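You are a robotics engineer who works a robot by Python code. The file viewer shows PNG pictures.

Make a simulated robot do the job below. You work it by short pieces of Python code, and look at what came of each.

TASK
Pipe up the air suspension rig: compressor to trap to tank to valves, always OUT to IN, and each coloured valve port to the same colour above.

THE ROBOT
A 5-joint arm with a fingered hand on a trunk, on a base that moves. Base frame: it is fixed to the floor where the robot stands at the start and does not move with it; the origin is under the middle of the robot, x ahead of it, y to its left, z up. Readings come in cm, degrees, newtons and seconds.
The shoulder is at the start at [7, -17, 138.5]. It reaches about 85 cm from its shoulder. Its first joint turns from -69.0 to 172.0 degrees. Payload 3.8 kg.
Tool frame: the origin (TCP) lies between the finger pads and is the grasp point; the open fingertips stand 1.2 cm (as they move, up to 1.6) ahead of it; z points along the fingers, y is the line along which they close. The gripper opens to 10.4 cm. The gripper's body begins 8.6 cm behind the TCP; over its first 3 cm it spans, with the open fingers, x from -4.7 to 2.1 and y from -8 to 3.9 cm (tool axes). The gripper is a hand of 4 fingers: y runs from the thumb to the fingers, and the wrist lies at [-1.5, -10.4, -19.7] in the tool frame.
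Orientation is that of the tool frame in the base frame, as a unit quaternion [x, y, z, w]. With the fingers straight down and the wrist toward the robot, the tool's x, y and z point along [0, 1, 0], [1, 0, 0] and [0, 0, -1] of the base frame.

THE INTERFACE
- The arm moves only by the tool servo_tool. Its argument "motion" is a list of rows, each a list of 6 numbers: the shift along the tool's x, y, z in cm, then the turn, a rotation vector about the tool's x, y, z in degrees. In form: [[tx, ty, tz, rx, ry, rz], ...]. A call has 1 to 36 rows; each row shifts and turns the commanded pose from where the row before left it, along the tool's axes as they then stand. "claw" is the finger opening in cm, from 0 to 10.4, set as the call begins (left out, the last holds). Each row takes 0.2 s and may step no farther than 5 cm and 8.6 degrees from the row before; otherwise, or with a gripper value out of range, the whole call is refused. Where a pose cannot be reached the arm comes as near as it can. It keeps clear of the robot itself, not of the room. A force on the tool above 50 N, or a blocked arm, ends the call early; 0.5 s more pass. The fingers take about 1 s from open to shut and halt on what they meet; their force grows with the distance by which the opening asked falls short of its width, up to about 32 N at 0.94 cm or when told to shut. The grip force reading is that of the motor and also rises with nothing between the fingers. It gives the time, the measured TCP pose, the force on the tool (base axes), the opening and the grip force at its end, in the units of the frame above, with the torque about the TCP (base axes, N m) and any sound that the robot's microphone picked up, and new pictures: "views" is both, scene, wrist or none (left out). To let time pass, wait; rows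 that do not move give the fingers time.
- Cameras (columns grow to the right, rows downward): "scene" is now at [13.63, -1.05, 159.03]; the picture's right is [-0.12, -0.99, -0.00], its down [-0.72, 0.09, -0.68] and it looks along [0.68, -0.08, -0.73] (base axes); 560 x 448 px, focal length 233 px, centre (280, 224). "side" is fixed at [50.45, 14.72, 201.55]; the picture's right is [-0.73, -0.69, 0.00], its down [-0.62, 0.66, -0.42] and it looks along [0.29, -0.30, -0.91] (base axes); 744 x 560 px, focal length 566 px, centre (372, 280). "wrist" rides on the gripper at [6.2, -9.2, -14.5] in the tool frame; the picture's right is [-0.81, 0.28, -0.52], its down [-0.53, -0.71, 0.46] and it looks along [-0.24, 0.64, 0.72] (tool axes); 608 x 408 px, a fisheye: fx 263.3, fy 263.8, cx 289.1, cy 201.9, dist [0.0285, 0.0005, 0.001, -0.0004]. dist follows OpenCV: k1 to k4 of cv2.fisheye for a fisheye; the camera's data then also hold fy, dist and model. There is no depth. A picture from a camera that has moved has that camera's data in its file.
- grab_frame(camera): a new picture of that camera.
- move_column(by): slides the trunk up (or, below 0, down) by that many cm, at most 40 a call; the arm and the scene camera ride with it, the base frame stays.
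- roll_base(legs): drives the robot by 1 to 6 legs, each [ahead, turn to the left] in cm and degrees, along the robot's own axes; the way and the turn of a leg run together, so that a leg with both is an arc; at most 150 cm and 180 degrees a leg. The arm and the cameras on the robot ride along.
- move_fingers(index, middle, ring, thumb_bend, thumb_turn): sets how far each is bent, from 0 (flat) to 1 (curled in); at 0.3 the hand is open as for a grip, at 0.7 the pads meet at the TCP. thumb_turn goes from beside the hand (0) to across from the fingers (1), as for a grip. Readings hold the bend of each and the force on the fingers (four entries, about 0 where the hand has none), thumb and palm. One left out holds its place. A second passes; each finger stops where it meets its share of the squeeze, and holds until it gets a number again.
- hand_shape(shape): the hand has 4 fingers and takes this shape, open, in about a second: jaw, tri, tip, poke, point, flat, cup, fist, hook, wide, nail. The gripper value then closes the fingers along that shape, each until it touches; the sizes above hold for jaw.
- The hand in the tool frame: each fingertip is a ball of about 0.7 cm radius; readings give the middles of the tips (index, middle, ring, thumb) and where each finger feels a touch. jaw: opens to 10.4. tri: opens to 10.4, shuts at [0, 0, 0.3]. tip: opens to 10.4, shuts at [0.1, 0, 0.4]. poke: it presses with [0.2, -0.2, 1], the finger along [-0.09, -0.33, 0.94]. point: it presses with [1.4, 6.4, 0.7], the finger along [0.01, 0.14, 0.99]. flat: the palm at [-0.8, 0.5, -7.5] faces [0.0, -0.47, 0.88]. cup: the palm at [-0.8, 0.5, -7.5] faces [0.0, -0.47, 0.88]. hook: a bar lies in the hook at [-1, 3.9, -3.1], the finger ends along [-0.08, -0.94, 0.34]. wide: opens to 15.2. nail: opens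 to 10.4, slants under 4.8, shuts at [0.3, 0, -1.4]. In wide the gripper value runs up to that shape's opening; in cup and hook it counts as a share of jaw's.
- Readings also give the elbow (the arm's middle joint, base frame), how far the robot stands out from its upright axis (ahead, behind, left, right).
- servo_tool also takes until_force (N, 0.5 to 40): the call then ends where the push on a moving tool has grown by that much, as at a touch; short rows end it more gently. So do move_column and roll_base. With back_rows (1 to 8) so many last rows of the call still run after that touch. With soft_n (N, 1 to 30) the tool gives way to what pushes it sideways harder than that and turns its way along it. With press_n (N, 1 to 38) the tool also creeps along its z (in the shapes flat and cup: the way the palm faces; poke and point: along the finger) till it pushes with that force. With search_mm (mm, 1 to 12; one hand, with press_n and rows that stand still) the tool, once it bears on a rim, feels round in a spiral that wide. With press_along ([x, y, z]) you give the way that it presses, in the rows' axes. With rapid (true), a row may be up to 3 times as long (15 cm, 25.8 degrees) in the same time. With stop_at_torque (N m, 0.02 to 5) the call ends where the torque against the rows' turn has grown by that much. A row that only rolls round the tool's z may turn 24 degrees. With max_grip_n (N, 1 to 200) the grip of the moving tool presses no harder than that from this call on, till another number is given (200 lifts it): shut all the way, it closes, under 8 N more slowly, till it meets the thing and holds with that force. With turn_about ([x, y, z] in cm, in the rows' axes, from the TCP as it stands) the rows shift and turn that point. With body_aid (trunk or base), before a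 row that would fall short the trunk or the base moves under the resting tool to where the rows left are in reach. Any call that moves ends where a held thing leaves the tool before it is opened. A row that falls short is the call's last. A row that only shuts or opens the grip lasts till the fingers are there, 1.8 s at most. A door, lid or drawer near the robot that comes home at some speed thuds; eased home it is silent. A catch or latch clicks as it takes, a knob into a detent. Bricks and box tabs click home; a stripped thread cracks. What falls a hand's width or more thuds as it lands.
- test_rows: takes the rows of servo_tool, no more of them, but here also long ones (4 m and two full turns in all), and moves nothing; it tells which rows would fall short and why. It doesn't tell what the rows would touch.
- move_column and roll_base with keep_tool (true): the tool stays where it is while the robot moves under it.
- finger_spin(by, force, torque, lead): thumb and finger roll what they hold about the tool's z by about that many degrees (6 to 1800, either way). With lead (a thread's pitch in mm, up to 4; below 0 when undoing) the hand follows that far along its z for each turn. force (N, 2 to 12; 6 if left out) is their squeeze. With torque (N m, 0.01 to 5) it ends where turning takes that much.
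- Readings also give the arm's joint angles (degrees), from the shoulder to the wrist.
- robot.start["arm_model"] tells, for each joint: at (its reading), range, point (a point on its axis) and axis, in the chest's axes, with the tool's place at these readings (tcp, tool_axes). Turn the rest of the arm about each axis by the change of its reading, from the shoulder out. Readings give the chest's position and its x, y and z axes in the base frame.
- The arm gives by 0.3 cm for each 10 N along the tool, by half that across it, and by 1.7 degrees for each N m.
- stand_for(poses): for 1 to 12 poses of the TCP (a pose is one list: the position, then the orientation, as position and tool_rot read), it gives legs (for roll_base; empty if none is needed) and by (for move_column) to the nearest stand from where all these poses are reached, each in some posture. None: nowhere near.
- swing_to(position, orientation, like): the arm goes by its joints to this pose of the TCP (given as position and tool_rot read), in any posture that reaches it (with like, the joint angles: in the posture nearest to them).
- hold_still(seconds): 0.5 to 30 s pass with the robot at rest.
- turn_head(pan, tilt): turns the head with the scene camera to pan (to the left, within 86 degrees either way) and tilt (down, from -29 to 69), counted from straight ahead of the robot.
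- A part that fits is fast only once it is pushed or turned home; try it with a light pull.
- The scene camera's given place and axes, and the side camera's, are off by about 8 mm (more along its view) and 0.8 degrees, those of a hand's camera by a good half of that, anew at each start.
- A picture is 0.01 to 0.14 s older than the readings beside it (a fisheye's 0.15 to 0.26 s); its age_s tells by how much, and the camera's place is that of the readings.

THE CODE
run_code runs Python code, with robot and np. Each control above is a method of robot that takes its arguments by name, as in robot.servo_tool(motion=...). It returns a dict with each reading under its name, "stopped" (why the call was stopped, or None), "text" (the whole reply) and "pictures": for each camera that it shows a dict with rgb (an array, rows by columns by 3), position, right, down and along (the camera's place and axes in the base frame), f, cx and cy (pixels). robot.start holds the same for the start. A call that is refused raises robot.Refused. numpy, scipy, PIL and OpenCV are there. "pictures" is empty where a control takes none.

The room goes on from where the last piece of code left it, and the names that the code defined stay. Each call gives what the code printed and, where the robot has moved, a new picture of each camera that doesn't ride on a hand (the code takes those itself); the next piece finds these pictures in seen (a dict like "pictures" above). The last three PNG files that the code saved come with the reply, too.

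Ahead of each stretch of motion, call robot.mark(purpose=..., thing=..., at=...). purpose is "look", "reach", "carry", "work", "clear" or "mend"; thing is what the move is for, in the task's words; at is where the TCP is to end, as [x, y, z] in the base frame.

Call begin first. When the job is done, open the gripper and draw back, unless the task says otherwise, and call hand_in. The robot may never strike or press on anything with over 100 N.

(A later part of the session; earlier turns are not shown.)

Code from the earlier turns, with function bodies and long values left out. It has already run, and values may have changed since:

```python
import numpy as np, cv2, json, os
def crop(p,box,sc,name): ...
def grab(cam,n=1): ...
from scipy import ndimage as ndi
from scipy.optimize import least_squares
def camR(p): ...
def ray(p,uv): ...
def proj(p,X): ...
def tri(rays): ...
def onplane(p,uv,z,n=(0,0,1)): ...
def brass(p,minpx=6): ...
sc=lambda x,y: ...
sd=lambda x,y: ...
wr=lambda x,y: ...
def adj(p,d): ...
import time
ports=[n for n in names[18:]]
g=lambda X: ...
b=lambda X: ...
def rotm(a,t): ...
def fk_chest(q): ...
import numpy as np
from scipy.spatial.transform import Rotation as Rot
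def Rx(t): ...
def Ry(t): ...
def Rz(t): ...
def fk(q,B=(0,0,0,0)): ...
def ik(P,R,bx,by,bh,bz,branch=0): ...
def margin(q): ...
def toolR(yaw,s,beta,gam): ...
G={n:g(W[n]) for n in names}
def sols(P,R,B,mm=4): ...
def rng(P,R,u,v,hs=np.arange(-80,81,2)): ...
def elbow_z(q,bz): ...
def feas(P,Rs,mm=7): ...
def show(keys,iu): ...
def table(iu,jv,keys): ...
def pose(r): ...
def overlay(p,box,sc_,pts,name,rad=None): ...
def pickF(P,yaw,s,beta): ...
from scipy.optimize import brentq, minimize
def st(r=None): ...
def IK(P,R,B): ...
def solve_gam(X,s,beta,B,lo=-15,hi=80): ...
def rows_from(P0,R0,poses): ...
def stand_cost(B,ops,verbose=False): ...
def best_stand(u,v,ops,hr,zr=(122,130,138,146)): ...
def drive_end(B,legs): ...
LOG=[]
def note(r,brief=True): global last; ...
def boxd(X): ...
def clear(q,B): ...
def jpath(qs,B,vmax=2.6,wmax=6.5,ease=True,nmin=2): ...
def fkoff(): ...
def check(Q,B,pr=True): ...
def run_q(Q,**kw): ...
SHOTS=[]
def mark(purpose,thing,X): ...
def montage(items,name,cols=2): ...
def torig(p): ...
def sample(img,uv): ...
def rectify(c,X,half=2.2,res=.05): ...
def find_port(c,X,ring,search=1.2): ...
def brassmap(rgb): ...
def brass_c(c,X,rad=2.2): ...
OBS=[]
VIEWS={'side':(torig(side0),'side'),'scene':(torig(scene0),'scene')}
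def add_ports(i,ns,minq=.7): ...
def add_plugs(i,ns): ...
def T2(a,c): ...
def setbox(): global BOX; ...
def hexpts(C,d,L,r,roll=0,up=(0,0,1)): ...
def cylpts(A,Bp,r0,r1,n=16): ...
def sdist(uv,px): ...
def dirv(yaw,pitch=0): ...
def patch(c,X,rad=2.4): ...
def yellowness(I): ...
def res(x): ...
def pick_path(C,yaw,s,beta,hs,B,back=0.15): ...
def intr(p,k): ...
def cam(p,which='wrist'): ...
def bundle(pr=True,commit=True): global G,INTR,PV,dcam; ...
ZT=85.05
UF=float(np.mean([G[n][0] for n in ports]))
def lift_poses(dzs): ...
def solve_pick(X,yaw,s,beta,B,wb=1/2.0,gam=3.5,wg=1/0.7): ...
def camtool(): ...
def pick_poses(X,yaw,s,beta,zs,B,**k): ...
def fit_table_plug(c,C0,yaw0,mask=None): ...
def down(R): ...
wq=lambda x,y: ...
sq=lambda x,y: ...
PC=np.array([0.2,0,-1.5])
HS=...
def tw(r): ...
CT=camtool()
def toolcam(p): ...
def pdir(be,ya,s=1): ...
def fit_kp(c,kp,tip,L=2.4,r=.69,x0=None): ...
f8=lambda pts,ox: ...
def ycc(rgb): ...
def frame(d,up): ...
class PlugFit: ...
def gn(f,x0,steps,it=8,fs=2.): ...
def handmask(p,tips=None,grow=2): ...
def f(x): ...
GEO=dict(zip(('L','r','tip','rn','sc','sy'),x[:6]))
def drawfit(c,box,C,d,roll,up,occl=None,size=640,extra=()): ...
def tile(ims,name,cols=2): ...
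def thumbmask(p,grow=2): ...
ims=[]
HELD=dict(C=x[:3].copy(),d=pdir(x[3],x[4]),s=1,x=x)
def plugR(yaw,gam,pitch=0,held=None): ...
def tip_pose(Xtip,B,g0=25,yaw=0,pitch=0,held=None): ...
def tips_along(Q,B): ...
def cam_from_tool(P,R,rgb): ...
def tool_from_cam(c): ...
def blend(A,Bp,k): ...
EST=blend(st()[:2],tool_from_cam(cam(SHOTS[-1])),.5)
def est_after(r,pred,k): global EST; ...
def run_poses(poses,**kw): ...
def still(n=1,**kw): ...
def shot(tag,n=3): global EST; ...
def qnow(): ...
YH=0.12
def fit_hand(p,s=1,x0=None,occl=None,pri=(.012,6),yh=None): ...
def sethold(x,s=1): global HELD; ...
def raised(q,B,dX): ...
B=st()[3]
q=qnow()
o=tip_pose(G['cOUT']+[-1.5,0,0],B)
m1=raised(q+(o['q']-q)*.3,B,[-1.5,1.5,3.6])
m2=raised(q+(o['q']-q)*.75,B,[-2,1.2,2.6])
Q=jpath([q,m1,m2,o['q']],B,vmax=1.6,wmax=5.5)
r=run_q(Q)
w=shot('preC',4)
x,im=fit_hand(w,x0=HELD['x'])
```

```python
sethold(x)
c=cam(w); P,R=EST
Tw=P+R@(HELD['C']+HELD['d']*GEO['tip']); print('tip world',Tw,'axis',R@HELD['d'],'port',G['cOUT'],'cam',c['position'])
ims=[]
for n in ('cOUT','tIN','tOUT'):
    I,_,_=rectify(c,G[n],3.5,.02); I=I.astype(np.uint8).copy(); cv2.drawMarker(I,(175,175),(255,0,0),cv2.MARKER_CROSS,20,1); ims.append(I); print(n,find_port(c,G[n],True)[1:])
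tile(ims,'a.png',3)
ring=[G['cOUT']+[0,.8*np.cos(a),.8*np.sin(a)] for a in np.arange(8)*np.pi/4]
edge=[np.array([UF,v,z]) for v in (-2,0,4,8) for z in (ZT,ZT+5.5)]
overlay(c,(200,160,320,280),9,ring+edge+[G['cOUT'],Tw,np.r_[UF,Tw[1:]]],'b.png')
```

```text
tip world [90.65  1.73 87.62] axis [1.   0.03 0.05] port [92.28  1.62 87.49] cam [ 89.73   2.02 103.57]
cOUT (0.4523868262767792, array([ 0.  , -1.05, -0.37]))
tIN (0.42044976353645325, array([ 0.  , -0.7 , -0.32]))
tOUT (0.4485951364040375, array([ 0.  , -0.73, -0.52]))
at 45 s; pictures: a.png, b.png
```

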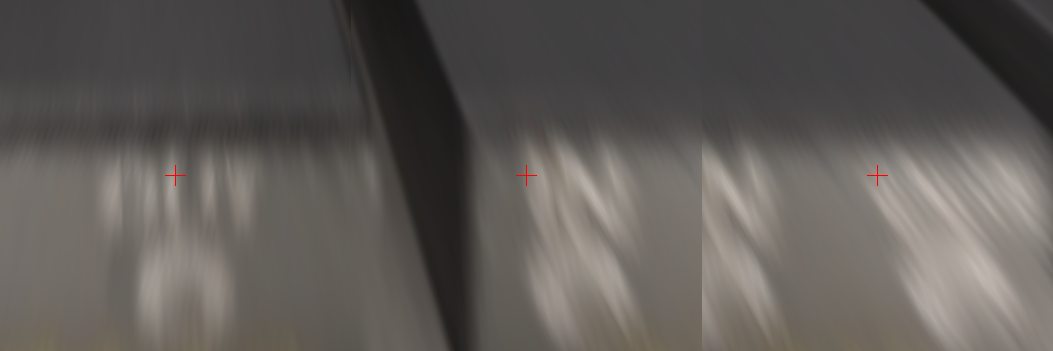

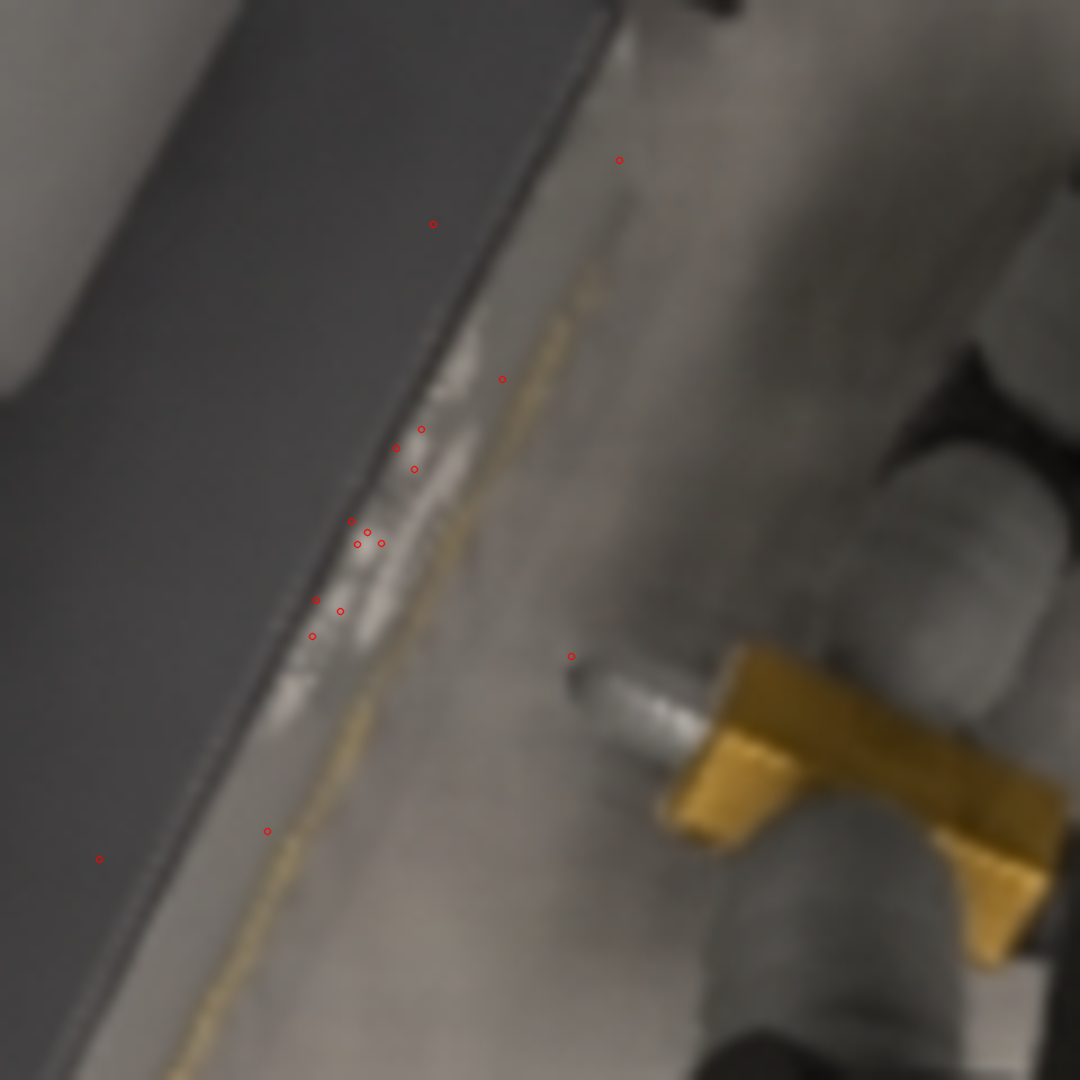

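```python
i=len(SHOTS)-1; VIEWS[i]=(torig(SHOTS[i]),'wrist')
for n,(a,e) in (('cOUT',(185,297)),('tIN',(232,305)),('tOUT',(260,290))):
    uv=proj(c,G[n]+[0,-(a-175)*.02,-(e-175)*.02]); OBS.append((i,n,uv,.5)); print(n,uv)
add_plugs(i,['L3'])
for k in (5,8,11,13,17): add_ports(k,['cOUT','tIN','tOUT'])
add_plugs(5,['L2','L4']); add_plugs(8,['L2']); 
PVS=.08
t=time.time(); bundle(); print(time.time()-t)
CT=camtool(); print(CT['position'])
```

```text
cOUT [246.49 219.92]
tIN [295.79 129.17]
tOUT [321.36  82.82]
18 L3 [520.2 132.1] 234 [0.4 1.7]
5 cOUT [195.4 136.1] 0.82 [0.   0.05 0.06]
5 tIN [254.4 144.6] 0.84 [0.   0.04 0.08]
5 tOUT [294.5 151.2] 0.82 [0.   0.04 0.1 ]
8 cOUT [164.  119.7] 0.79 [ 0.    0.01 -0.23]
8 tIN [230.3 119. ] 0.8 [ 0.   -0.03 -0.19]
8 tOUT [275.5 120.3] 0.81 [ 0.   -0.05 -0.18]
11 cOUT [198.6 146.3] 0.84 [0.   0.04 0.02]
11 tIN [256.4 155.4] 0.83 [0.   0.05 0.05]
11 tOUT [295.3 162.2] 0.84 [0.   0.06 0.05]
13 cOUT [172.   93.5] 0.79 [ 0.   -0.   -0.04]
13 tIN [247.4 102.5] 0.78 [ 0.   -0.03 -0.02]
13 tOUT [297.3 111.1] 0.8 [ 0.   -0.04 -0.01]
17 cOUT [173.4 109.1] 0.8 [ 0.   -0.   -0.04]
17 tIN [245.7 119.2] 0.79 [ 0.   -0.03 -0.  ]
17 tOUT [293.1 127.8] 0.81 [ 0.   -0.03 -0.  ]
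5 L2 [253.2 334.4] 792 [-0.6 -0.6]
5 L4 [ 61.3 347.8] 473 [-1.1 -0.7]
8 L2 [267.1 330.2] 1022 [1.1 1.9]
cost 37.1 {'side': array([-0.16, -0.56,  0.48,  0.01,  0.11, -0.18]), 'scene': array([-0.12,  0.13, -0.11,  0.17,  0.5 ,  0.45]), 'wrist': array([ 0.  ,  0.19,  1.59,  0.35, -0.02, -0.49])} intr [ 0.34  0.14 -1.01 -0.04 -0.  ] sd wrist [0.06 0.06 0.09 0.17 0.16 0.08] sd cOUT [0.07 0.07 0.06]
{'side': 0.18, 'scene': 0.14, 0: 0.16, 1: 0.19, 2: 0.15, 3: 0.16, 18: 0.4, 5: 0.06, 8: 0.08, 11: 0.06, 13: 0.06, 17: 0.07, ('tip', 2): 0.1} L1 [ 79.27 -11.19  85.66] cOUT [92.06  1.63 87.54] uY [ 92.1  -71.17  99.88]
pv {0: array([ 0.02, -0.04,  0.07]), 1: array([ 0.02,  0.14, -0.06]), 2: array([-0.05,  0.04, -0.1 ]), 3: array([-0.03, -0.08,  0.05]), 18: array([ 0.05, -0.  ,  0.07]), 5: array([-0.03, -0.04, -0.09]), 8: array([0.05, 0.04, 0.11]), 11: array([-0.04, -0.05, -0.05]), 13: array([ 0.01,  0.01, -0.01]), 17: array([ 0.  ,  0.  , -0.02])}
4.800953149795532
[  5.84  -8.35 -13.32]
at 45 s; pictures: none, as the robot has not moved
```

```python
UF=float(np.mean([G[n][0] for n in ports])); setbox()
P,R=blend(SHOTS[14]['tool'],tool_from_cam(cam(SHOTS[14])),.5)
for yh in (-.1,0,.1):
    x,_=fit_hand(SHOTS[14],x0=[.2,yh,-1.3,23,-6,0],yh=yh); print((P+R@x[:3]))
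print('fingers',LOG[-1]['fingertips'],[ (ray(CT,np.add(SHOTS[k]['thumb'],0))[0]+ray(CT,SHOTS[k]['thumb'])[1]*t).round(2) for k in (14,18) for t in (14.5,15,15.5)])
```

```text
nailShut C [ 0.32 -0.12 -1.3 ] beta,yaw,roll [20.4 -6.8  0.5] tip [ 2.36 -0.38 -0.54] cost/n 1.06 thumb (np.float64(294.0), np.float64(263.0))
[ 80.82 -10.87  85.8 ]
nailShut C [ 0.27 -0.06 -1.25] beta,yaw,roll [22.8 -5.2 -0.9] tip [ 2.28 -0.26 -0.41] cost/n 1.09 thumb (np.float64(294.0), np.float64(263.0))
[ 80.87 -10.91  85.73]
nailShut C [ 0.23  0.01 -1.16] beta,yaw,roll [22.6 -5.3 -1.1] tip [ 2.24 -0.19 -0.32] cost/n 1.12 thumb (np.float64(294.0), np.float64(263.0))
[ 80.93 -10.92  85.63]
fingers [[0.32, 0.96, -1.28], [-0.8, -0.14, -5.94], [-2.49, -0.36, -6.56], [0.29, -1.33, -1.49]] [array([ 0.42, -1.51, -1.74]), array([ 0.23, -1.27, -1.34]), array([ 0.05, -1.03, -0.94]), array([ 0.49, -1.47, -1.73]), array([ 0.3 , -1.24, -1.33]), array([ 0.12, -1.  , -0.93])]
at 45 s; pictures: none, as the robot has not moved
```

```python
YH=-0.03
w=SHOTS[18]; x,im=fit_hand(w,x0=[.05,YH,-.85,15,2,0]); sethold(x)
EST=blend(w['tool'],tool_from_cam(cam(w)),.5)
def tipw(): return EST[0]+EST[1]@(HELD['C']+HELD['d']*GEO['tip'])
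print(tipw(),EST[1]@HELD['d'])
def ins_poses(port,dus,off=(0,0),g0=None):
    B=st()[3]; out=[]
    g0=curgam() if g0 is None else g0
    for du in dus:
        o=tip_pose(G[port]+[du,off[0],off[1]],B,g0); g0=o['gam']; out.append(o)
    return out
def curgam():
    y=EST[1][:,1]; return float(np.degrees(np.arctan2(-y[2],-HELD['s']*y[1])))
os_=ins_poses('cOUT',[-1.1,-.7,-.45,-.25,-.1,.05,.2,.35,.5,.65,.8,.95,1.1]); print([round(o['gam'],1) for o in os_[::4]],clear(os_[-2]['q'],st()[3]))
mark('work','first hose into compressor OUT',os_[-1]['P'])
r=run_poses([(o['P'],o['R']) for o in os_],until_force=2.5); tw(r); print('tip-port',tipw()-G['cOUT'])
w=shot('insC',3); x,im=fit_hand(w,x0=HELD['x']); crop(w,(220,190,340,290),9,'b.png')
```

```text
preC C [ 0.06 -0.02 -0.74] beta,yaw,roll [14.7  2.2  0. ] tip [ 2.17  0.07 -0.18] cost/n 0.49 thumb (np.float64(293.0), np.float64(262.0))
[90.67  1.87 87.69] [1.   0.03 0.05]
[29.1, 29.1, 29.1, 29.1] (0.44, 2, 3)
t=47.4 stop=stopped in row 8: the force on the tool changed by as much as was asked; the commanded pose now lies on the row's line, as far along as the tool got P=[90.    1.86 87.04] q=[ 28.2  16.9  44.5 -68.5 135.1] B=[ 24.02 -12.05  46.34 145.82] F=[-0.8 -0.2 -0.6] w=0.59 gf=14.6 {'touch': [[0.17, 0.38, -0.98], None, None, [0.43, -0.93, -0.89]], "joints allow a turn about the tool's z of": [0.0, 0.0], 'stopped in row 8': "the force on the tool changed by as much as was asked; the commanded pose now lies on the row's line, as far along as the tool got"}
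   err [-1.1  -0.12  0.15] [ 0.03 -0.36 -0.08]
   touch w [array([89.93,  1.04, 87.72]), None, None, array([90.15,  2.2 , 88.34])] balls [array([89.99,  0.39, 87.74]), array([89.81,  2.3 , 88.89])] ff [15.2, 0.0, 0.1, 0.0, 13.8, 0.1]
tip-port [ 0.   -0.13  0.16]
insC C [-0.02 -0.07 -0.67] beta,yaw,roll [14.9  0.9  5. ] tip [ 2.09 -0.03 -0.11] cost/n 1.02 thumb (np.float64(293.0), np.float64(263.0))
at 47 s; pictures: scene, side, b.png
```

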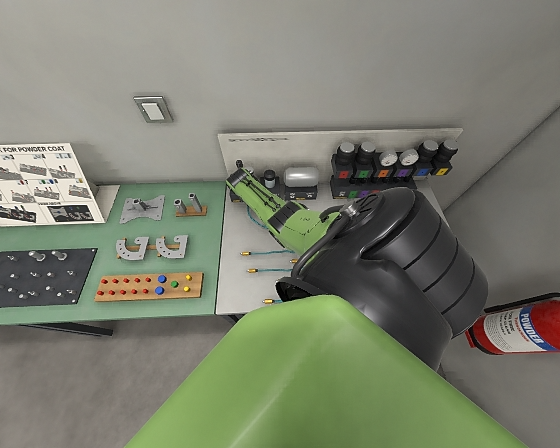

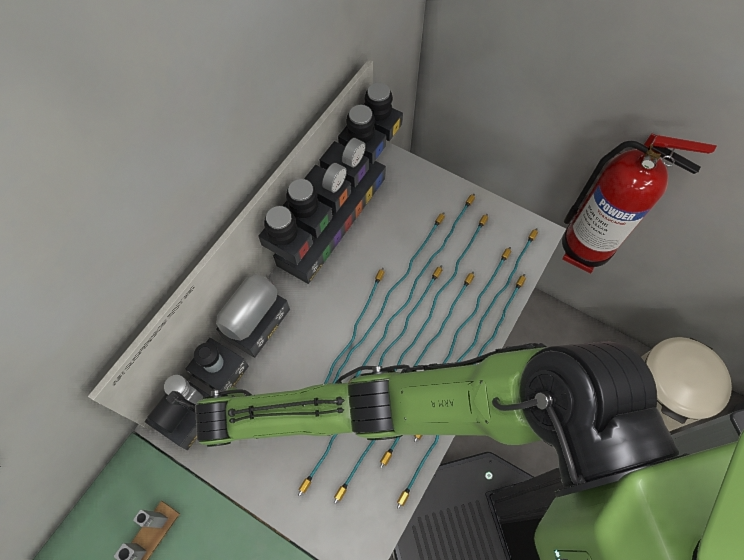

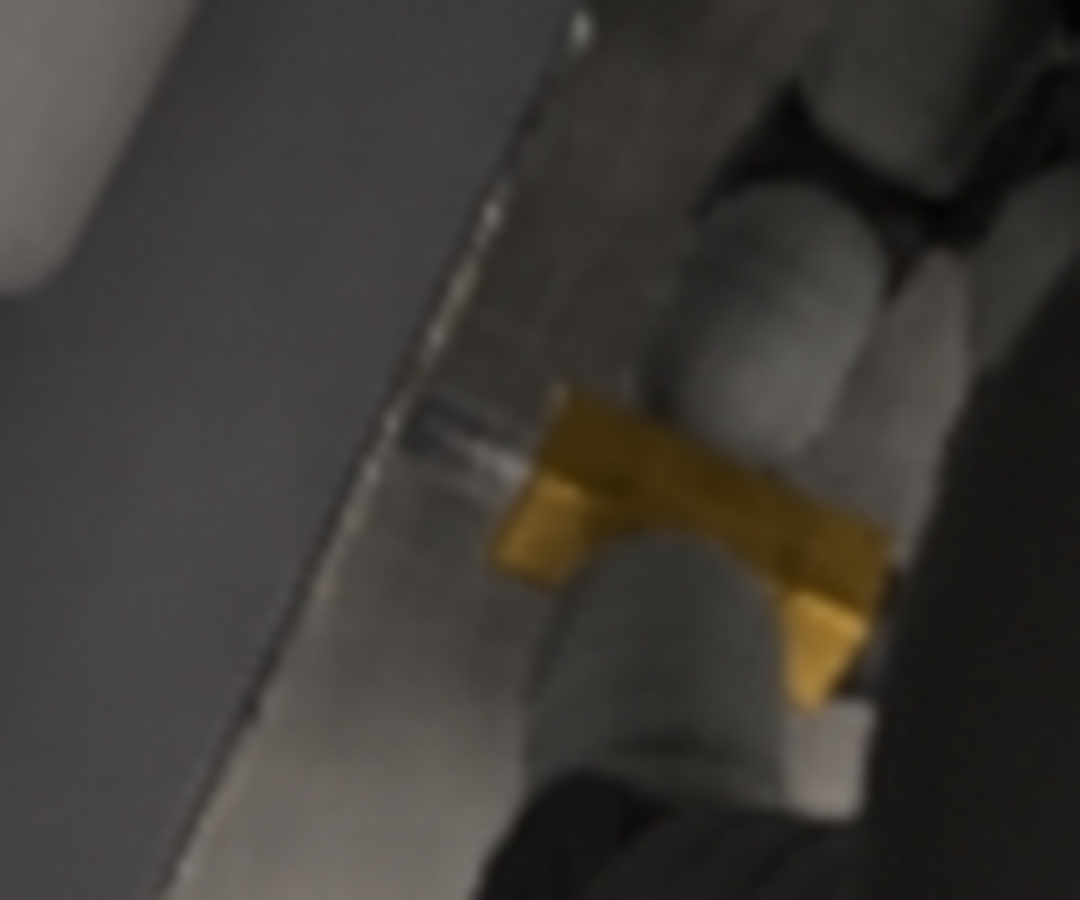

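```python
sethold(x); print(tipw()-G['cOUT'])
def fwd(): return [float(v) for v in EST[1].T@[1,0,0]]
def rel(dws,**kw):
    """rows that shift by world vectors"""
    rows=[[float(v) for v in EST[1].T@np.array(d,float)]+[0,0,0] for d in dws]
    pred=(EST[0]+np.sum(dws,0),EST[1])
    r=note(robot.servo_tool(motion=rows,**kw)); est_after(r,None if 'press_n' in kw else pred,.3); return r
r=rel([[0,.02,-.04]]*5+[[0,0,0]]*4,press_n=3,press_along=fwd()); tw(r); print('tip-port',tipw()-G['cOUT'])
w=shot('insC2',3); x,im=fit_hand(w,x0=HELD['x']); crop(w,(220,190,340,290),9,'b.png')
```

```text
[-0.07  0.05  0.07]
t=49.3 stop=None P=[90.05  1.97 86.86] q=[ 28.9  16.8  43.3 -67.8 134.9] B=[ 23.93 -11.88  46.35 145.74] F=[-2.9 -0.2  0.5] w=0.59 gf=25.1 {'mean force': [-3.29, -0.57, 0.02], 'touch': [[0.1, 0.38, -0.84], None, None, [0.09, -0.88, -1.02]], "joints allow a turn about the tool's z of": [0.0, 0.0]}
   touch w [array([89.94,  1.23, 87.4 ]), None, None, array([89.84,  2.24, 88.17])] balls [array([90.09,  0.43, 87.62]), array([89.83,  2.45, 88.68])] ff [23.2, 0.0, 0.1, 0.0, 23.9, 0.0]
tip-port [-0.02  0.12 -0.06]
insC2 C [-0.17 -0.03 -0.61] beta,yaw,roll [ 0.6 -8.4  4.1] tip [ 2.   -0.36 -0.59] cost/n 1.09 thumb (np.float64(294.0), np.float64(264.0))
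at 49 s; pictures: scene, side, b.png
```

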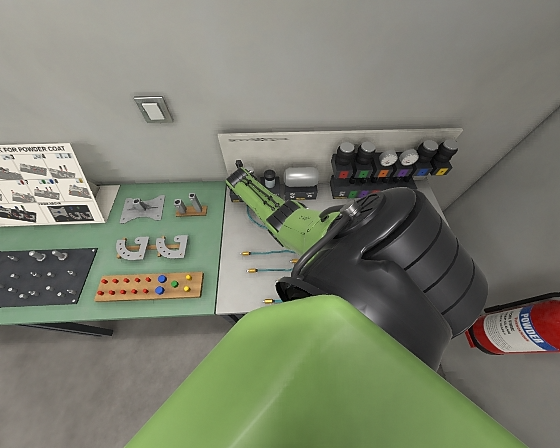

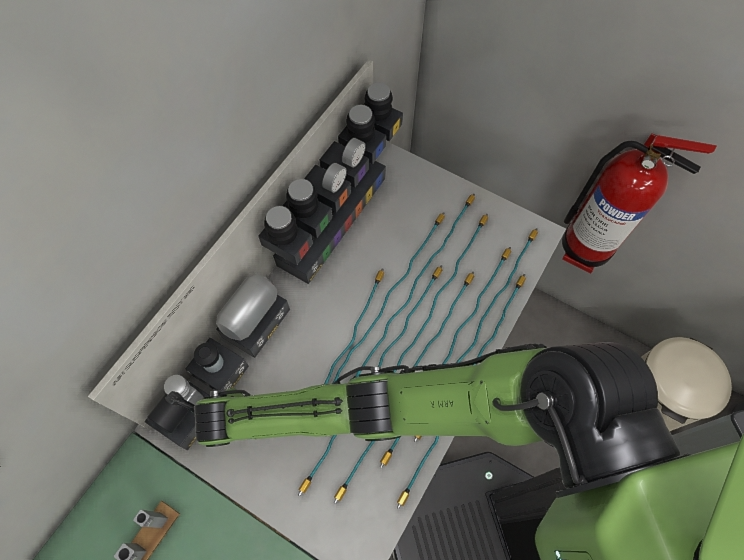

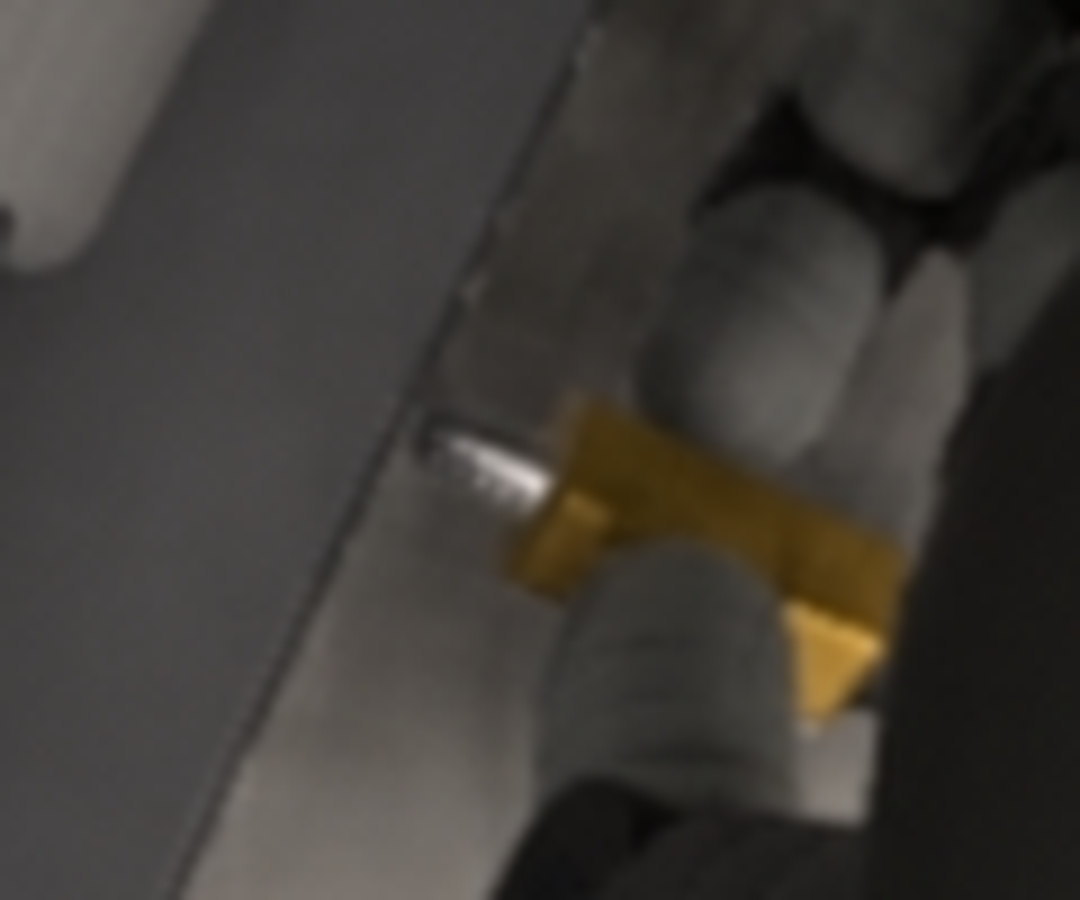

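```python
ims=[]
for k in (19,20):
    s_=SHOTS[k]; c=cam(s_); x,im=fit_hand(s_,x0=[0,YH,-.7,15 if k==19 else 3,0 if k==19 else -6,4]); ims.append(im)
    Pc,Rc=tool_from_cam(c); T=x[:3]+pdir(x[3],x[4])*GEO['tip']
    print('  tip-port cam',Pc+Rc@T-G['cOUT'],'tcp',s_['tool'][0]+s_['tool'][1]@T-G['cOUT'],'axis',Rc@pdir(x[3],x[4]),'cam pos',c['position'])
c=cam(SHOTS[19]); 
I,_,_=rectify(cam(SHOTS[13]),G['cOUT'],4.5,.015); I=I.astype(np.uint8).copy(); cv2.drawMarker(I,(300,300),(255,0,0),cv2.MARKER_CROSS,20,1); ims.append(I)
# top view rectified on the plane of the block's top edge
def topview(c,X,z,half=4.5,res=.015):
    a=np.arange(-half,half+1e-6,res); dv,du=np.meshgrid(-a,-a); pts=np.stack([X[0]+du,X[1]+dv,z+0*du],-1).reshape(-1,3)
    I=sample(c['rgb'],proj(c,pts).reshape(*dv.shape,2)); I=np.clip(I*1.8,0,255).astype(np.uint8).copy(); n=len(a)//2; cv2.drawMarker(I,(n,n),(255,0,0),cv2.MARKER_CROSS,20,1); return I
ims+= [topview(cam(SHOTS[k]),G['cOUT'],G['cOUT'][2]) for k in (18,19,20)]
tile(ims,'a.png',3)
```

```text
insC C [-0.01 -0.08 -0.69] beta,yaw,roll [14.3  0.6  5.4] tip [ 2.11 -0.06 -0.15] cost/n 1.01 thumb (np.float64(293.0), np.float64(263.0))
  tip-port cam [-0.06  0.14  0.01] tcp [-0.06  0.01  0.17] axis [1.   0.02 0.02] cam pos [ 91.86   2.36 103.55]
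insC2 C [-0.2   0.   -0.56] beta,yaw,roll [ 0.3 -8.6  3.5] tip [ 1.97 -0.32 -0.55] cost/n 1.1 thumb (np.float64(294.0), np.float64(264.0))
  tip-port cam [-0.26  0.49  0.41] tcp [-0.26  0.18  0.42] axis [0.95 0.05 0.31] cam pos [ 91.9    2.61 103.52]
at 49 s; pictures: a.png
```

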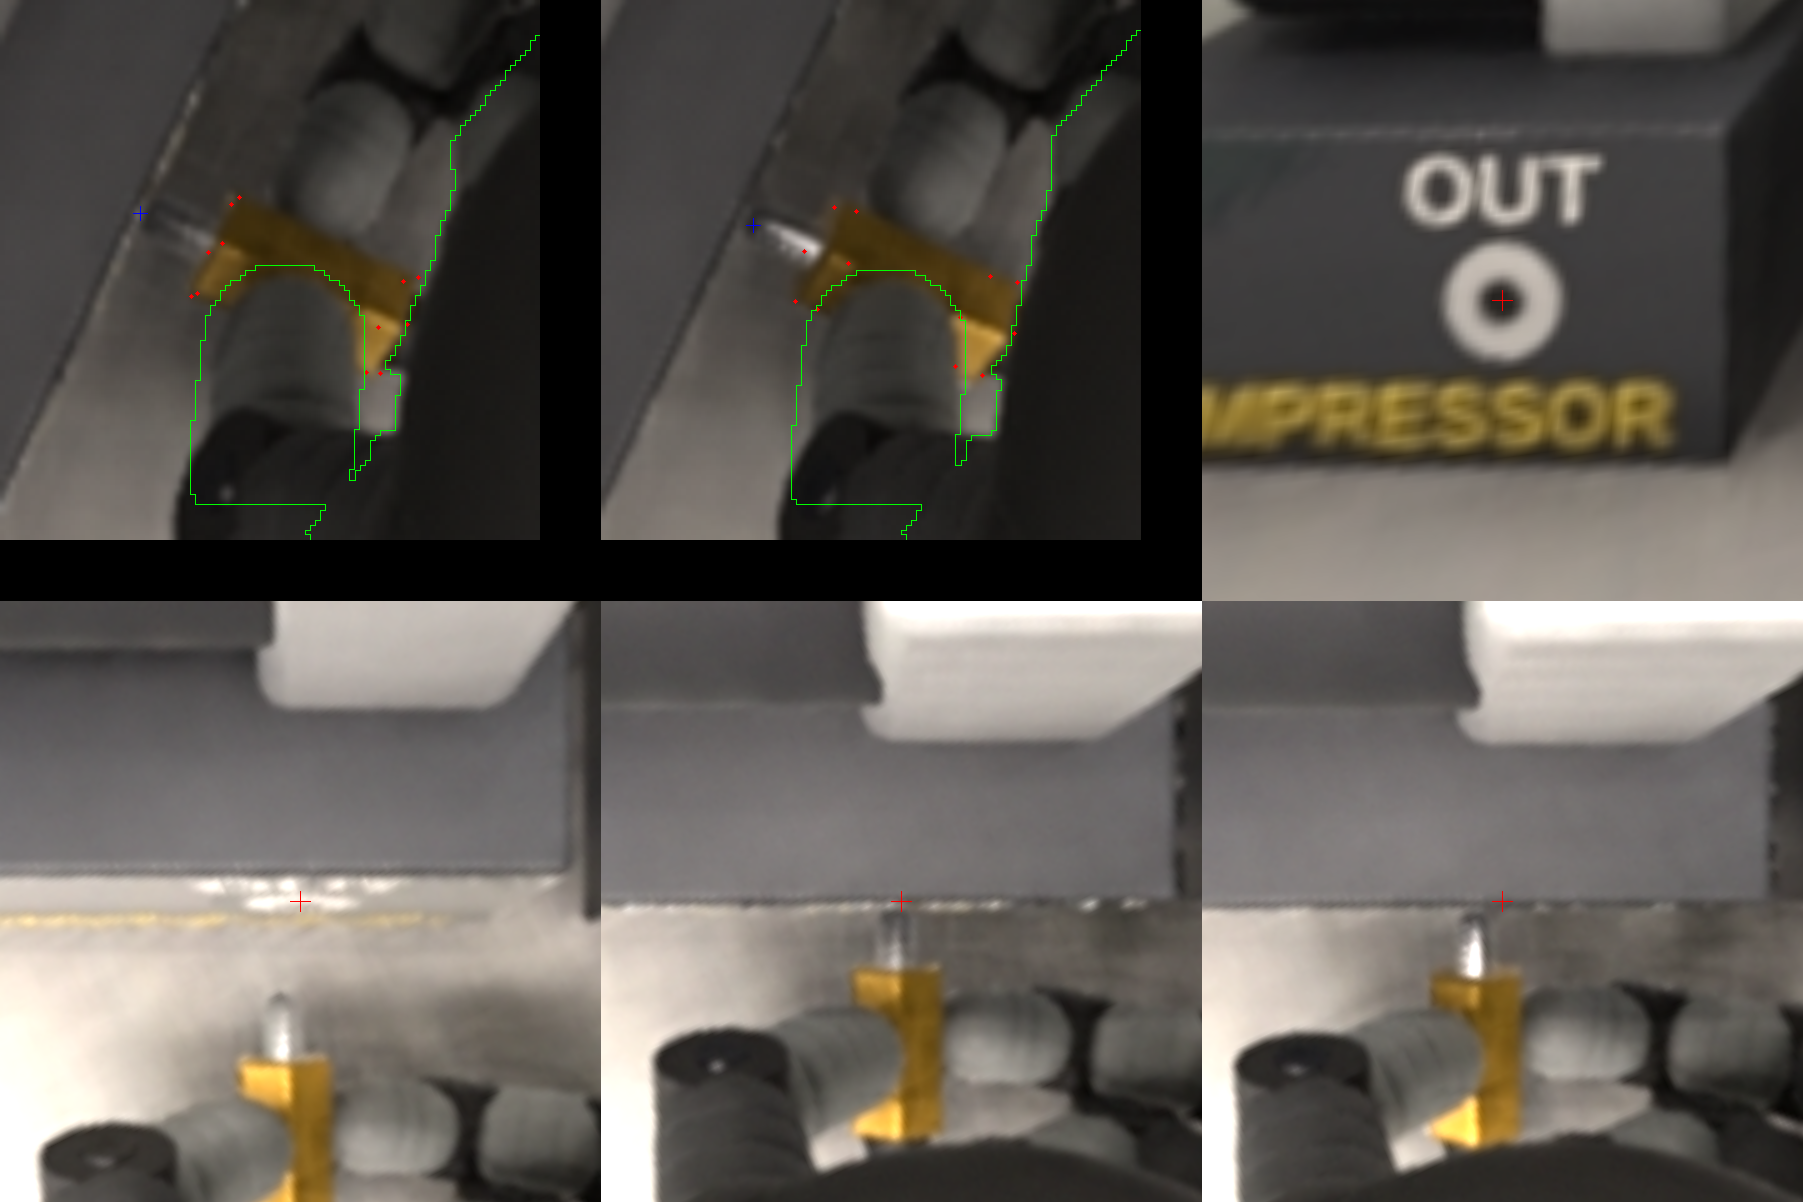

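```python
r=note(robot.hold_still(seconds=2)); tw(r); print(r['fingertips'],r['wrist_torque'])
w=shot('insC3',4); x,im=fit_hand(w,x0=[-.2,0,-.56,0,-8,3]); tile([im,topview(cam(w),G['cOUT'],G['cOUT'][2])],'a.png')
Pc,Rc=EST; T=x[:3]+pdir(x[3],x[4])*GEO['tip']; print(Pc+Rc@T-G['cOUT'],Rc@pdir(x[3],x[4]))
```

```text
t=51.3 stop=None P=[90.05  1.97 86.86] q=[ 28.9  16.8  43.3 -67.8 134.9] B=[ 23.93 -11.87  46.34 145.74] F=[-2.7  0.7 -0.4] w=0.59 gf=25.0 {'mean force': [-3.4, -0.37, 0.23], 'touch': [[0.11, 0.3, -0.94], None, None, [0.12, -0.87, -0.96]]}
   touch w [array([89.92,  1.25, 87.53]), None, None, array([89.88,  2.26, 88.12])] balls [array([90.09,  0.43, 87.62]), array([89.83,  2.45, 88.68])] ff [23.1, 0.0, 0.0, 0.1, 23.9, 0.1]
[[0.37, 0.97, -1.37], [-0.8, -0.14, -5.94], [-2.62, -0.41, -6.59], [0.19, -1.32, -1.35]] [-0.03, -0.07, 0.03]
insC3 C [-0.19  0.   -0.57] beta,yaw,roll [-0.2 -8.8  2.7] tip [ 1.97 -0.33 -0.58] cost/n 0.99 thumb (np.float64(294.0), np.float64(264.0))
[-0.27  0.35  0.45] [0.95 0.04 0.32]
at 51 s; pictures: scene, side, a.png
```

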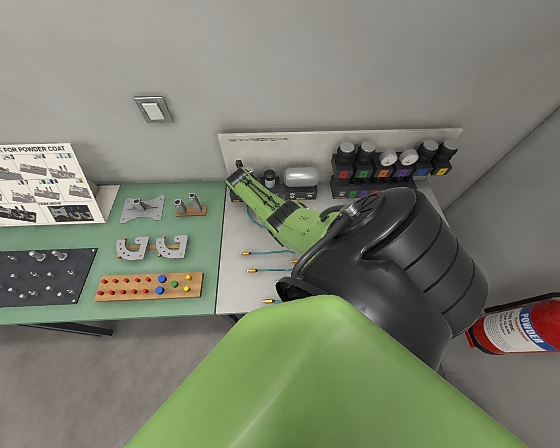

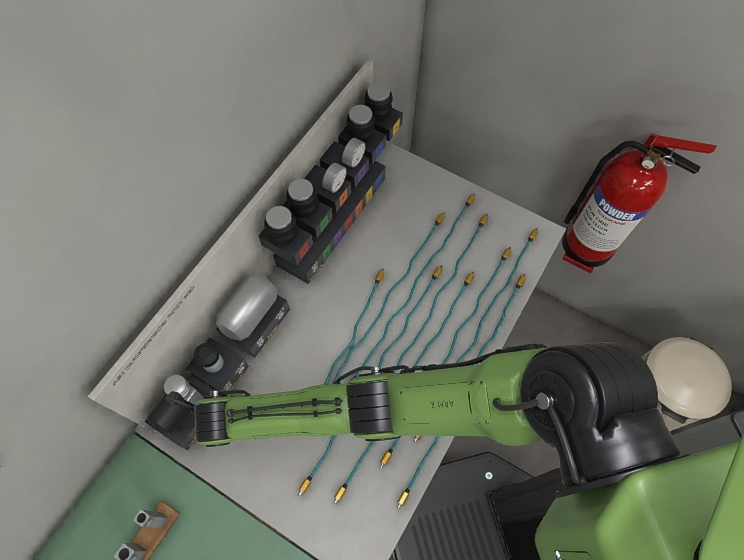

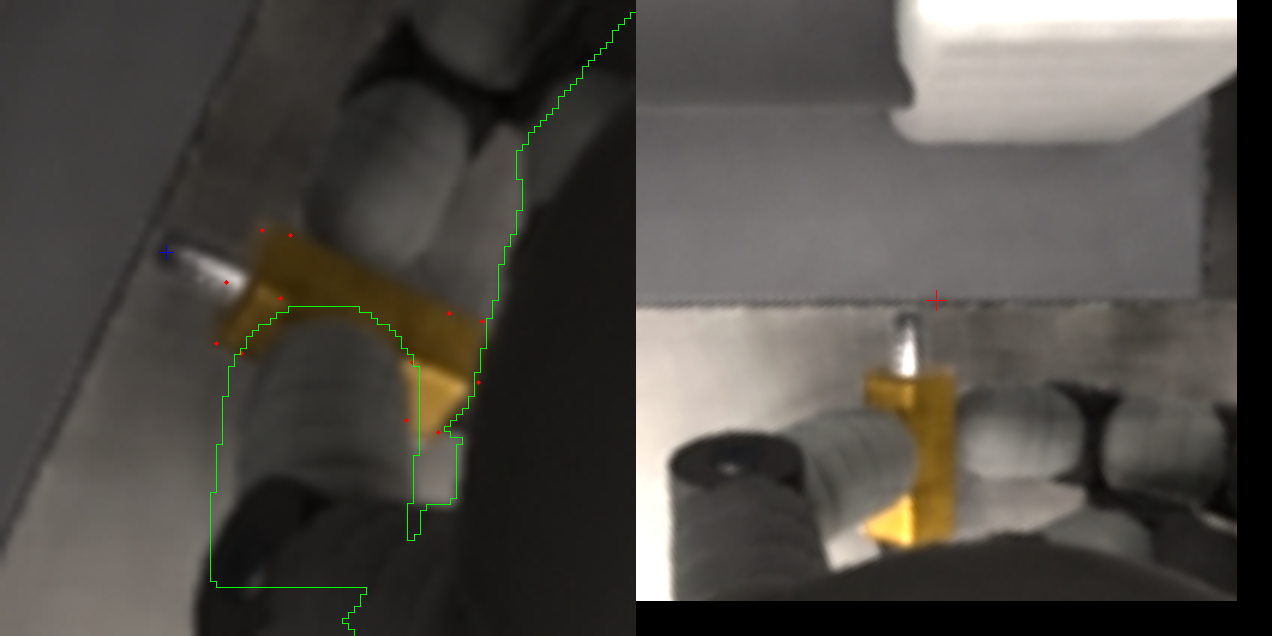

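```python
sethold(x); B=st()[3]
def clear_all(q,B,thr=1.0):
    P,R,E,Wp,S=fk(q,B); X=P+HS[:,:3]@R.T; D=boxd(X)-HS[:,3:4]
    return [(i,int(D[i].argmin()),round(float(D[i].min()),2)) for i in range(len(HS)) if D[i].min()<thr]
for du in (-.8,0,.5,1.0):
    o=tip_pose(G['cOUT']+[du,0,0],B); print(du,o and (round(o['gam'],1),o['q'],clear_all(o['q'],B,1.5)))
c=cam(SHOTS[18]); c2=cam(SHOTS[5])
# compressor head
for nm,a,e in (('head top',(175/2,150/2),(428/2,48/2)),):
    print(nm,tri([ray(c,a),ray(c2,e)]))
c0=cam(SHOTS[0]); print('solenoid',onplane(c0,(130+915/4,218/4),UF+4,(1,0,0)),onplane(c0,(130+915/4,218/4),UF+5,(1,0,0)),tri([ray(c0,(130+917/4,220/4)),ray(cam(SHOTS[3]),(1113/2,280/2))]))
```

```text
-0.8 None
0 None
0.5 None
1.0 None
head top (array([96.44,  0.62, 98.74]), [np.float64(0.14779974326255607), np.float64(0.14779974326252918)])
solenoid [ 96.09 -40.09  92.78] [ 97.09 -40.44  92.53] (array([ 97.38, -40.76,  92.36]), [np.float64(0.0708876512356392), np.float64(0.07088765123566886)])
at 51 s; pictures: none, as the robot has not moved
```

```python
print([ (round((l['touch'][0][1]+l['touch'][3][1])/2,2),round((l['touch'][0][2]+l['touch'][3][2])/2,2)) for l in LOG[-7:] if 'touch' in l and l['touch'][0] and l['touch'][3]])
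x,im=fit_hand(SHOTS[-1],x0=[-.1,-.14,-.8,0,-8,3],yh=-.14); 
o_,d_=CT['position'],x[:3]-CT['position']
def at_y(x,y):
    x=np.array(x); d=x[:3]-CT['position']; x[:3]=CT['position']+d*(y-CT['position'][1])/d[1]; return x
x=at_y(x,-.14); sethold(x); print(x,tipw()-G['cOUT'])
B=st()[3]
for z in (140,135,130,125):
    for du in (-.8,.9):
        B2=B.copy(); B2[3]=z
        o=tip_pose(G['cOUT']+[du,0,0],B2); print(z,du,o and (round(o['gam'],1),o['q'],clear_all(o['q'],B2,1.2)))
for pt in (4,8):
    for z in (145.7,140):
        B2=B.copy(); B2[3]=z
        o=tip_pose(G['cOUT']+[.9,0,0],B2,pitch=pt); print('pitch',pt,z,o and (round(o['gam'],1),o['q'],clear_all(o['q'],B2,1.2)))
```

```text
[(-0.22, -0.95), (-0.19, -0.88), (-0.14, -1.0), (-0.11, -0.96), (-0.28, -0.94), (-0.25, -0.93), (-0.29, -0.95)]
insC3 C [-0.13 -0.08 -0.67] beta,yaw,roll [-1.1 -9.3  3.7] tip [ 2.03 -0.43 -0.72] cost/n 1.01 thumb (np.float64(294.0), np.float64(264.0))
[-0.09 -0.14 -0.77 -1.13 -9.32  3.71] [-0.24  0.37  0.75]
140 -0.8 None
140 0.9 None
135 -0.8 (16.7, array([  43.73,   18.48,   40.14, -101.65,  129.38]), [])
135 0.9 (18.0, array([ 48.88,  19.29,  30.09, -95.77, 127.76]), [(0, 5, 0.68), (1, 5, 0.5), (2, 3, 0.68), (5, 3, 1.08), (9, 3, -0.49), (10, 4, 0.49), (11, 4, -0.42), (13, 4, 0.29), (14, 4, 0.2), (17, 1, -0.13)])
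130 -0.8 (15.8, array([  42.89,   19.51,   51.48, -112.66,  128.7 ]), [])
130 0.9 (16.7, array([  46.65,   20.23,   44.2 , -108.43,  127.37]), [(0, 5, 0.79), (1, 5, 0.5), (2, 3, 0.68), (5, 3, 1.08), (9, 3, -0.49), (10, 4, 0.49), (11, 4, -0.42), (13, 4, 0.29), (14, 4, 0.2), (17, 1, -0.13)])
125 -0.8 None
125 0.9 None
pitch 4 145.7 None
pitch 4 140 None
pitch 8 145.7 None
pitch 8 140 (21.1, array([ 41.48,  18.15,  33.54, -84.  , 131.97]), [(0, 5, 0.52), (1, 5, 0.61), (2, 3, 0.63), (9, 3, -0.14), (10, 3, 1.03), (11, 4, 0.75)])
at 51 s; pictures: none, as the robot has not moved
```

```python
B=st()[3]; q=qnow()
for yaw in (65,70,75,80):
    print(yaw,[solve_pick(np.array([83.5,-1.5,ZT+.85]),yaw,1,be,B,gam=2)['x'].round(1) for be in (15,36)])
```

```text
65 [array([17.3,  1.4,  4.6]), array([12.4,  0.8,  0.8])]
70 [array([13.3,  1.1,  3.8]), array([7.7, 0.5, 0.5])]
75 [array([9.4, 0.8, 2.9]), array([3.1, 0.2, 0.2])]
80 [array([5.6, 0.5, 1.8]), array([-1.5, -0.1, -0.1])]
at 51 s; pictures: none, as the robot has not moved
```

```python
P0,R0=EST
def near_pose(P,R,B):
    X=P+R@PC
    def mk(x):
        Rn=Rot.from_rotvec(np.radians(x)).as_matrix()@R; return X-Rn@PC,Rn
    so=least_squares(lambda x:np.r_[x,IK(*mk(x),B)[1]*30],np.zeros(3)); return IK(*mk(so.x),B)[0]
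qa=near_pose(P0+[-1.6,0,.2],R0,B)
os_=[solve_pick(np.array([83.5,-1.5,ZT+h]),83,1,20,B,gam=2) for h in (3.0,1.9,1.5,1.25)]
mid=raised(qa+(os_[0]['q']-qa)*.45,B,[-1,.3,1.6])
Q=jpath([q,qa,mid,os_[0]['q'],os_[1]['q']],B,vmax=1.5,wmax=6)+[o['q'] for o in os_[2:]]; check(Q,B); print(tips_along(Q,B)[::2])
mark('mend','left plug of the first hose: grip it with more lean',os_[-1]['P'])
r=run_q(Q,max_grip_n=10); tw(r)
r=still(1,claw=2.4); tw(r)
w=shot('regrip',3); crop(w,(0,0,608,408),2,'a.png')
```

```text
rows 21 minclear (0.64, 2, 0) at 20 margin 35.9
 tcp [[89.5, 2.1, 86.9], [86.4, 2.0, 87.4], [86.1, 1.6, 87.5], [85.8, 0.8, 87.8], [84.9, -0.1, 88.5], [83.7, -1.0, 88.1], [83.5, -1.2, 85.5]] [83.48 -1.17 84.82]
[[91.26  2.   88.35]
 [88.69  2.05 88.73]
 [87.82  2.22 88.92]
 [87.55  2.27 89.06]
 [87.18  2.13 89.31]
 [86.47  1.82 89.71]
 [85.44  1.41 90.09]
 [84.19  0.94 90.12]
 [83.26  0.55 88.28]
 [83.23  0.54 86.97]
 [83.23  0.54 86.32]]
t=55.8 stop=None P=[83.59 -1.24 84.91] q=[  0.9  20.3  71.4 -37.8  66. ] B=[ 23.94 -11.99  46.34 145.81] F=[0.6 0.2 1.2] w=0.72 gf=4.7 {'touch': [[0.64, 0.61, -0.95], None, None, [0.49, -0.77, -1.01]], "joints allow a turn about the tool's z of": [0.0, 0.0]}
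   err [ 0.11 -0.07  0.09] [ 0.    0.3  -0.28]
   touch w [array([84.28, -1.04, 86.  ]), None, None, array([82.89, -1.04, 86.06])] balls [array([84.64, -1.4 , 86.29]), array([82.26, -1.22, 86.49])] ff [6.2, 0.0, 0.1, 0.0, 6.5, 0.1]
t=57.1 stop=None P=[83.61 -1.32 84.8 ] q=[  0.8  20.3  71.3 -37.8  66.1] B=[ 23.95 -12.01  46.34 145.8 ] F=[-0.7 -0.3 -0.5] w=2.32 gf=0.1 {'mean force': [-0.01, 0.16, 0.02], "joints allow a turn about the tool's z of": [0.0, 0.0]}
   touch w [] balls [array([85.48, -1.77, 86.02]), array([81.63, -1.23, 86.39])] ff [0.1, 0.0, 0.0, 0.1, 0.1, 0.0]
at 57 s; pictures: scene, side, a.png
```

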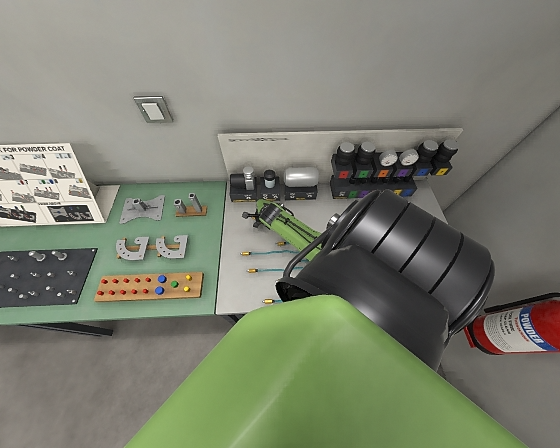

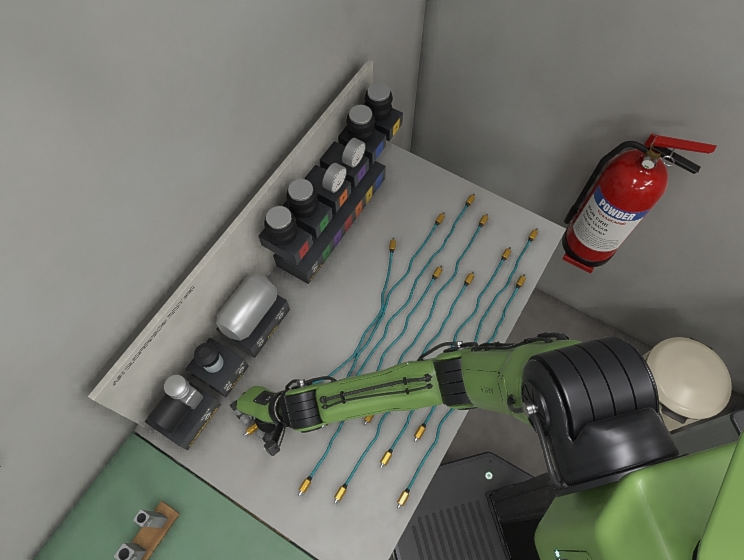

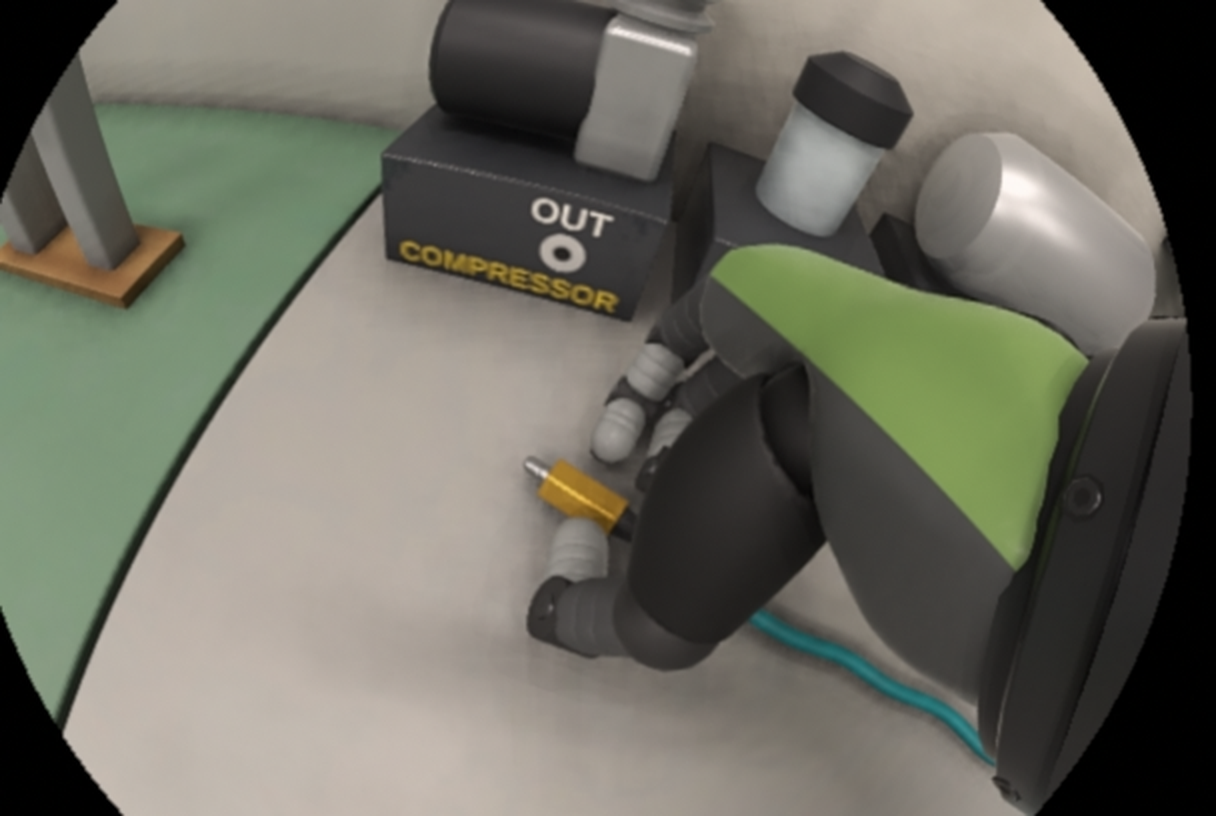

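```python
HP=0.62
def fit_table(p,C0,yaw0,occl=None,c=None,freez=False):
    c=c or cam_from_tool(*p['est'],p['rgb'])
    pf=PlugFit(c,np.array(C0)+dirv(yaw0)*.4,(0,0,1),occl); x=np.array([C0[0],C0[1],yaw0,ZT+HP,0,0.])
    for k in range(2):
        pf.setup(np.array([x[0],x[1],x[3]]),dirv(x[2],x[4]),x[5])
        if freez: x,cst,_=gn(lambda z:pf.resid(np.array([z[0],z[1],z[3]]),dirv(z[2],z[4]),z[5]),x,[.025,.025,1,.04,1.5,2],it=10)
        else: x[:3],cst,_=gn(lambda z:pf.resid(np.array([z[0],z[1],ZT+HP]),dirv(z[2]),0),x[:3],[.025,.025,1],it=12)
    C=np.array([x[0],x[1],x[3]]); print('table plug',C,'yaw',round(x[2],1),x[4:] if freez else '','cost/n',round(cst/len(pf.resid(C,dirv(x[2],x[4]),x[5])),2))
    return C,x[2],drawfit(c,pf.box,C,dirv(x[2],x[4]),x[5],(0,0,1),occl)
def two_pt(c,tip,rear):
    a=onplane(c,tip,ZT+HP); e=onplane(c,rear,ZT+HP); d=(a-e)/np.linalg.norm(a-e); print('  len',round(np.linalg.norm(a-e),2))
    return (a+e)/2-d*.5,np.degrees(np.arctan2(d[1],d[0]))
c=cam_from_tool(*w['est'],w['rgb']); C0,y0=two_pt(c,(524/2,461/2),(620/2,516/2))
C,yaw,im=fit_table(w,C0,y0,thumbmask(w)); tile([im],'a.png',1)
B=st()[3]
for y_ in (yaw,yaw+6,yaw+12):
    o=solve_pick(np.array([C[0],C[1],ZT+.85]),y_,1,36,B,gam=2); print(y_,o['x'],o['q'],clear_all(o['q'],B,.6))
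for dh in (-8,-14):
    o=solve_pick(np.array([C[0],C[1],ZT+.85]),yaw,1,36,B+[0,0,dh,0],gam=2); print(dh,o['x'],o['q'])
sd_=grab('side',3); crop(sd_,(200,220,440,480),4,'b.png')
```

```text
len 3.36
table plug [83.38 -1.07 85.67] yaw 69.2  cost/n 1.23
69.20681375973392 [8.85 0.53 0.65] [ -1.8   20.19  66.6  -19.94  80.7 ] [(2, 0, 0.19), (4, 0, 0.48), (7, 0, -0.07), (8, 0, 0.31), (9, 0, 0.6)]
75.20681375973392 [3.28 0.2  0.26] [ -1.78  20.2   66.63 -19.98  80.02] [(2, 0, 0.21), (4, 0, 0.51), (7, 0, -0.04), (8, 0, 0.34), (9, 0, 0.58)]
81.20681375973392 [-2.27 -0.14 -0.2 ] [ -1.76  20.2   66.7  -20.11  79.29] [(2, 0, 0.22), (4, 0, 0.54), (7, 0, 0.0), (8, 0, 0.37), (9, 0, 0.56)]
-8 [6.67 0.32 1.05] [  4.55  12.83  62.96 -20.32  70.52]
-14 [5.57 0.22 1.18] [  8.83   7.44  59.25 -19.8   63.22]
at 57 s; pictures: a.png, b.png
```

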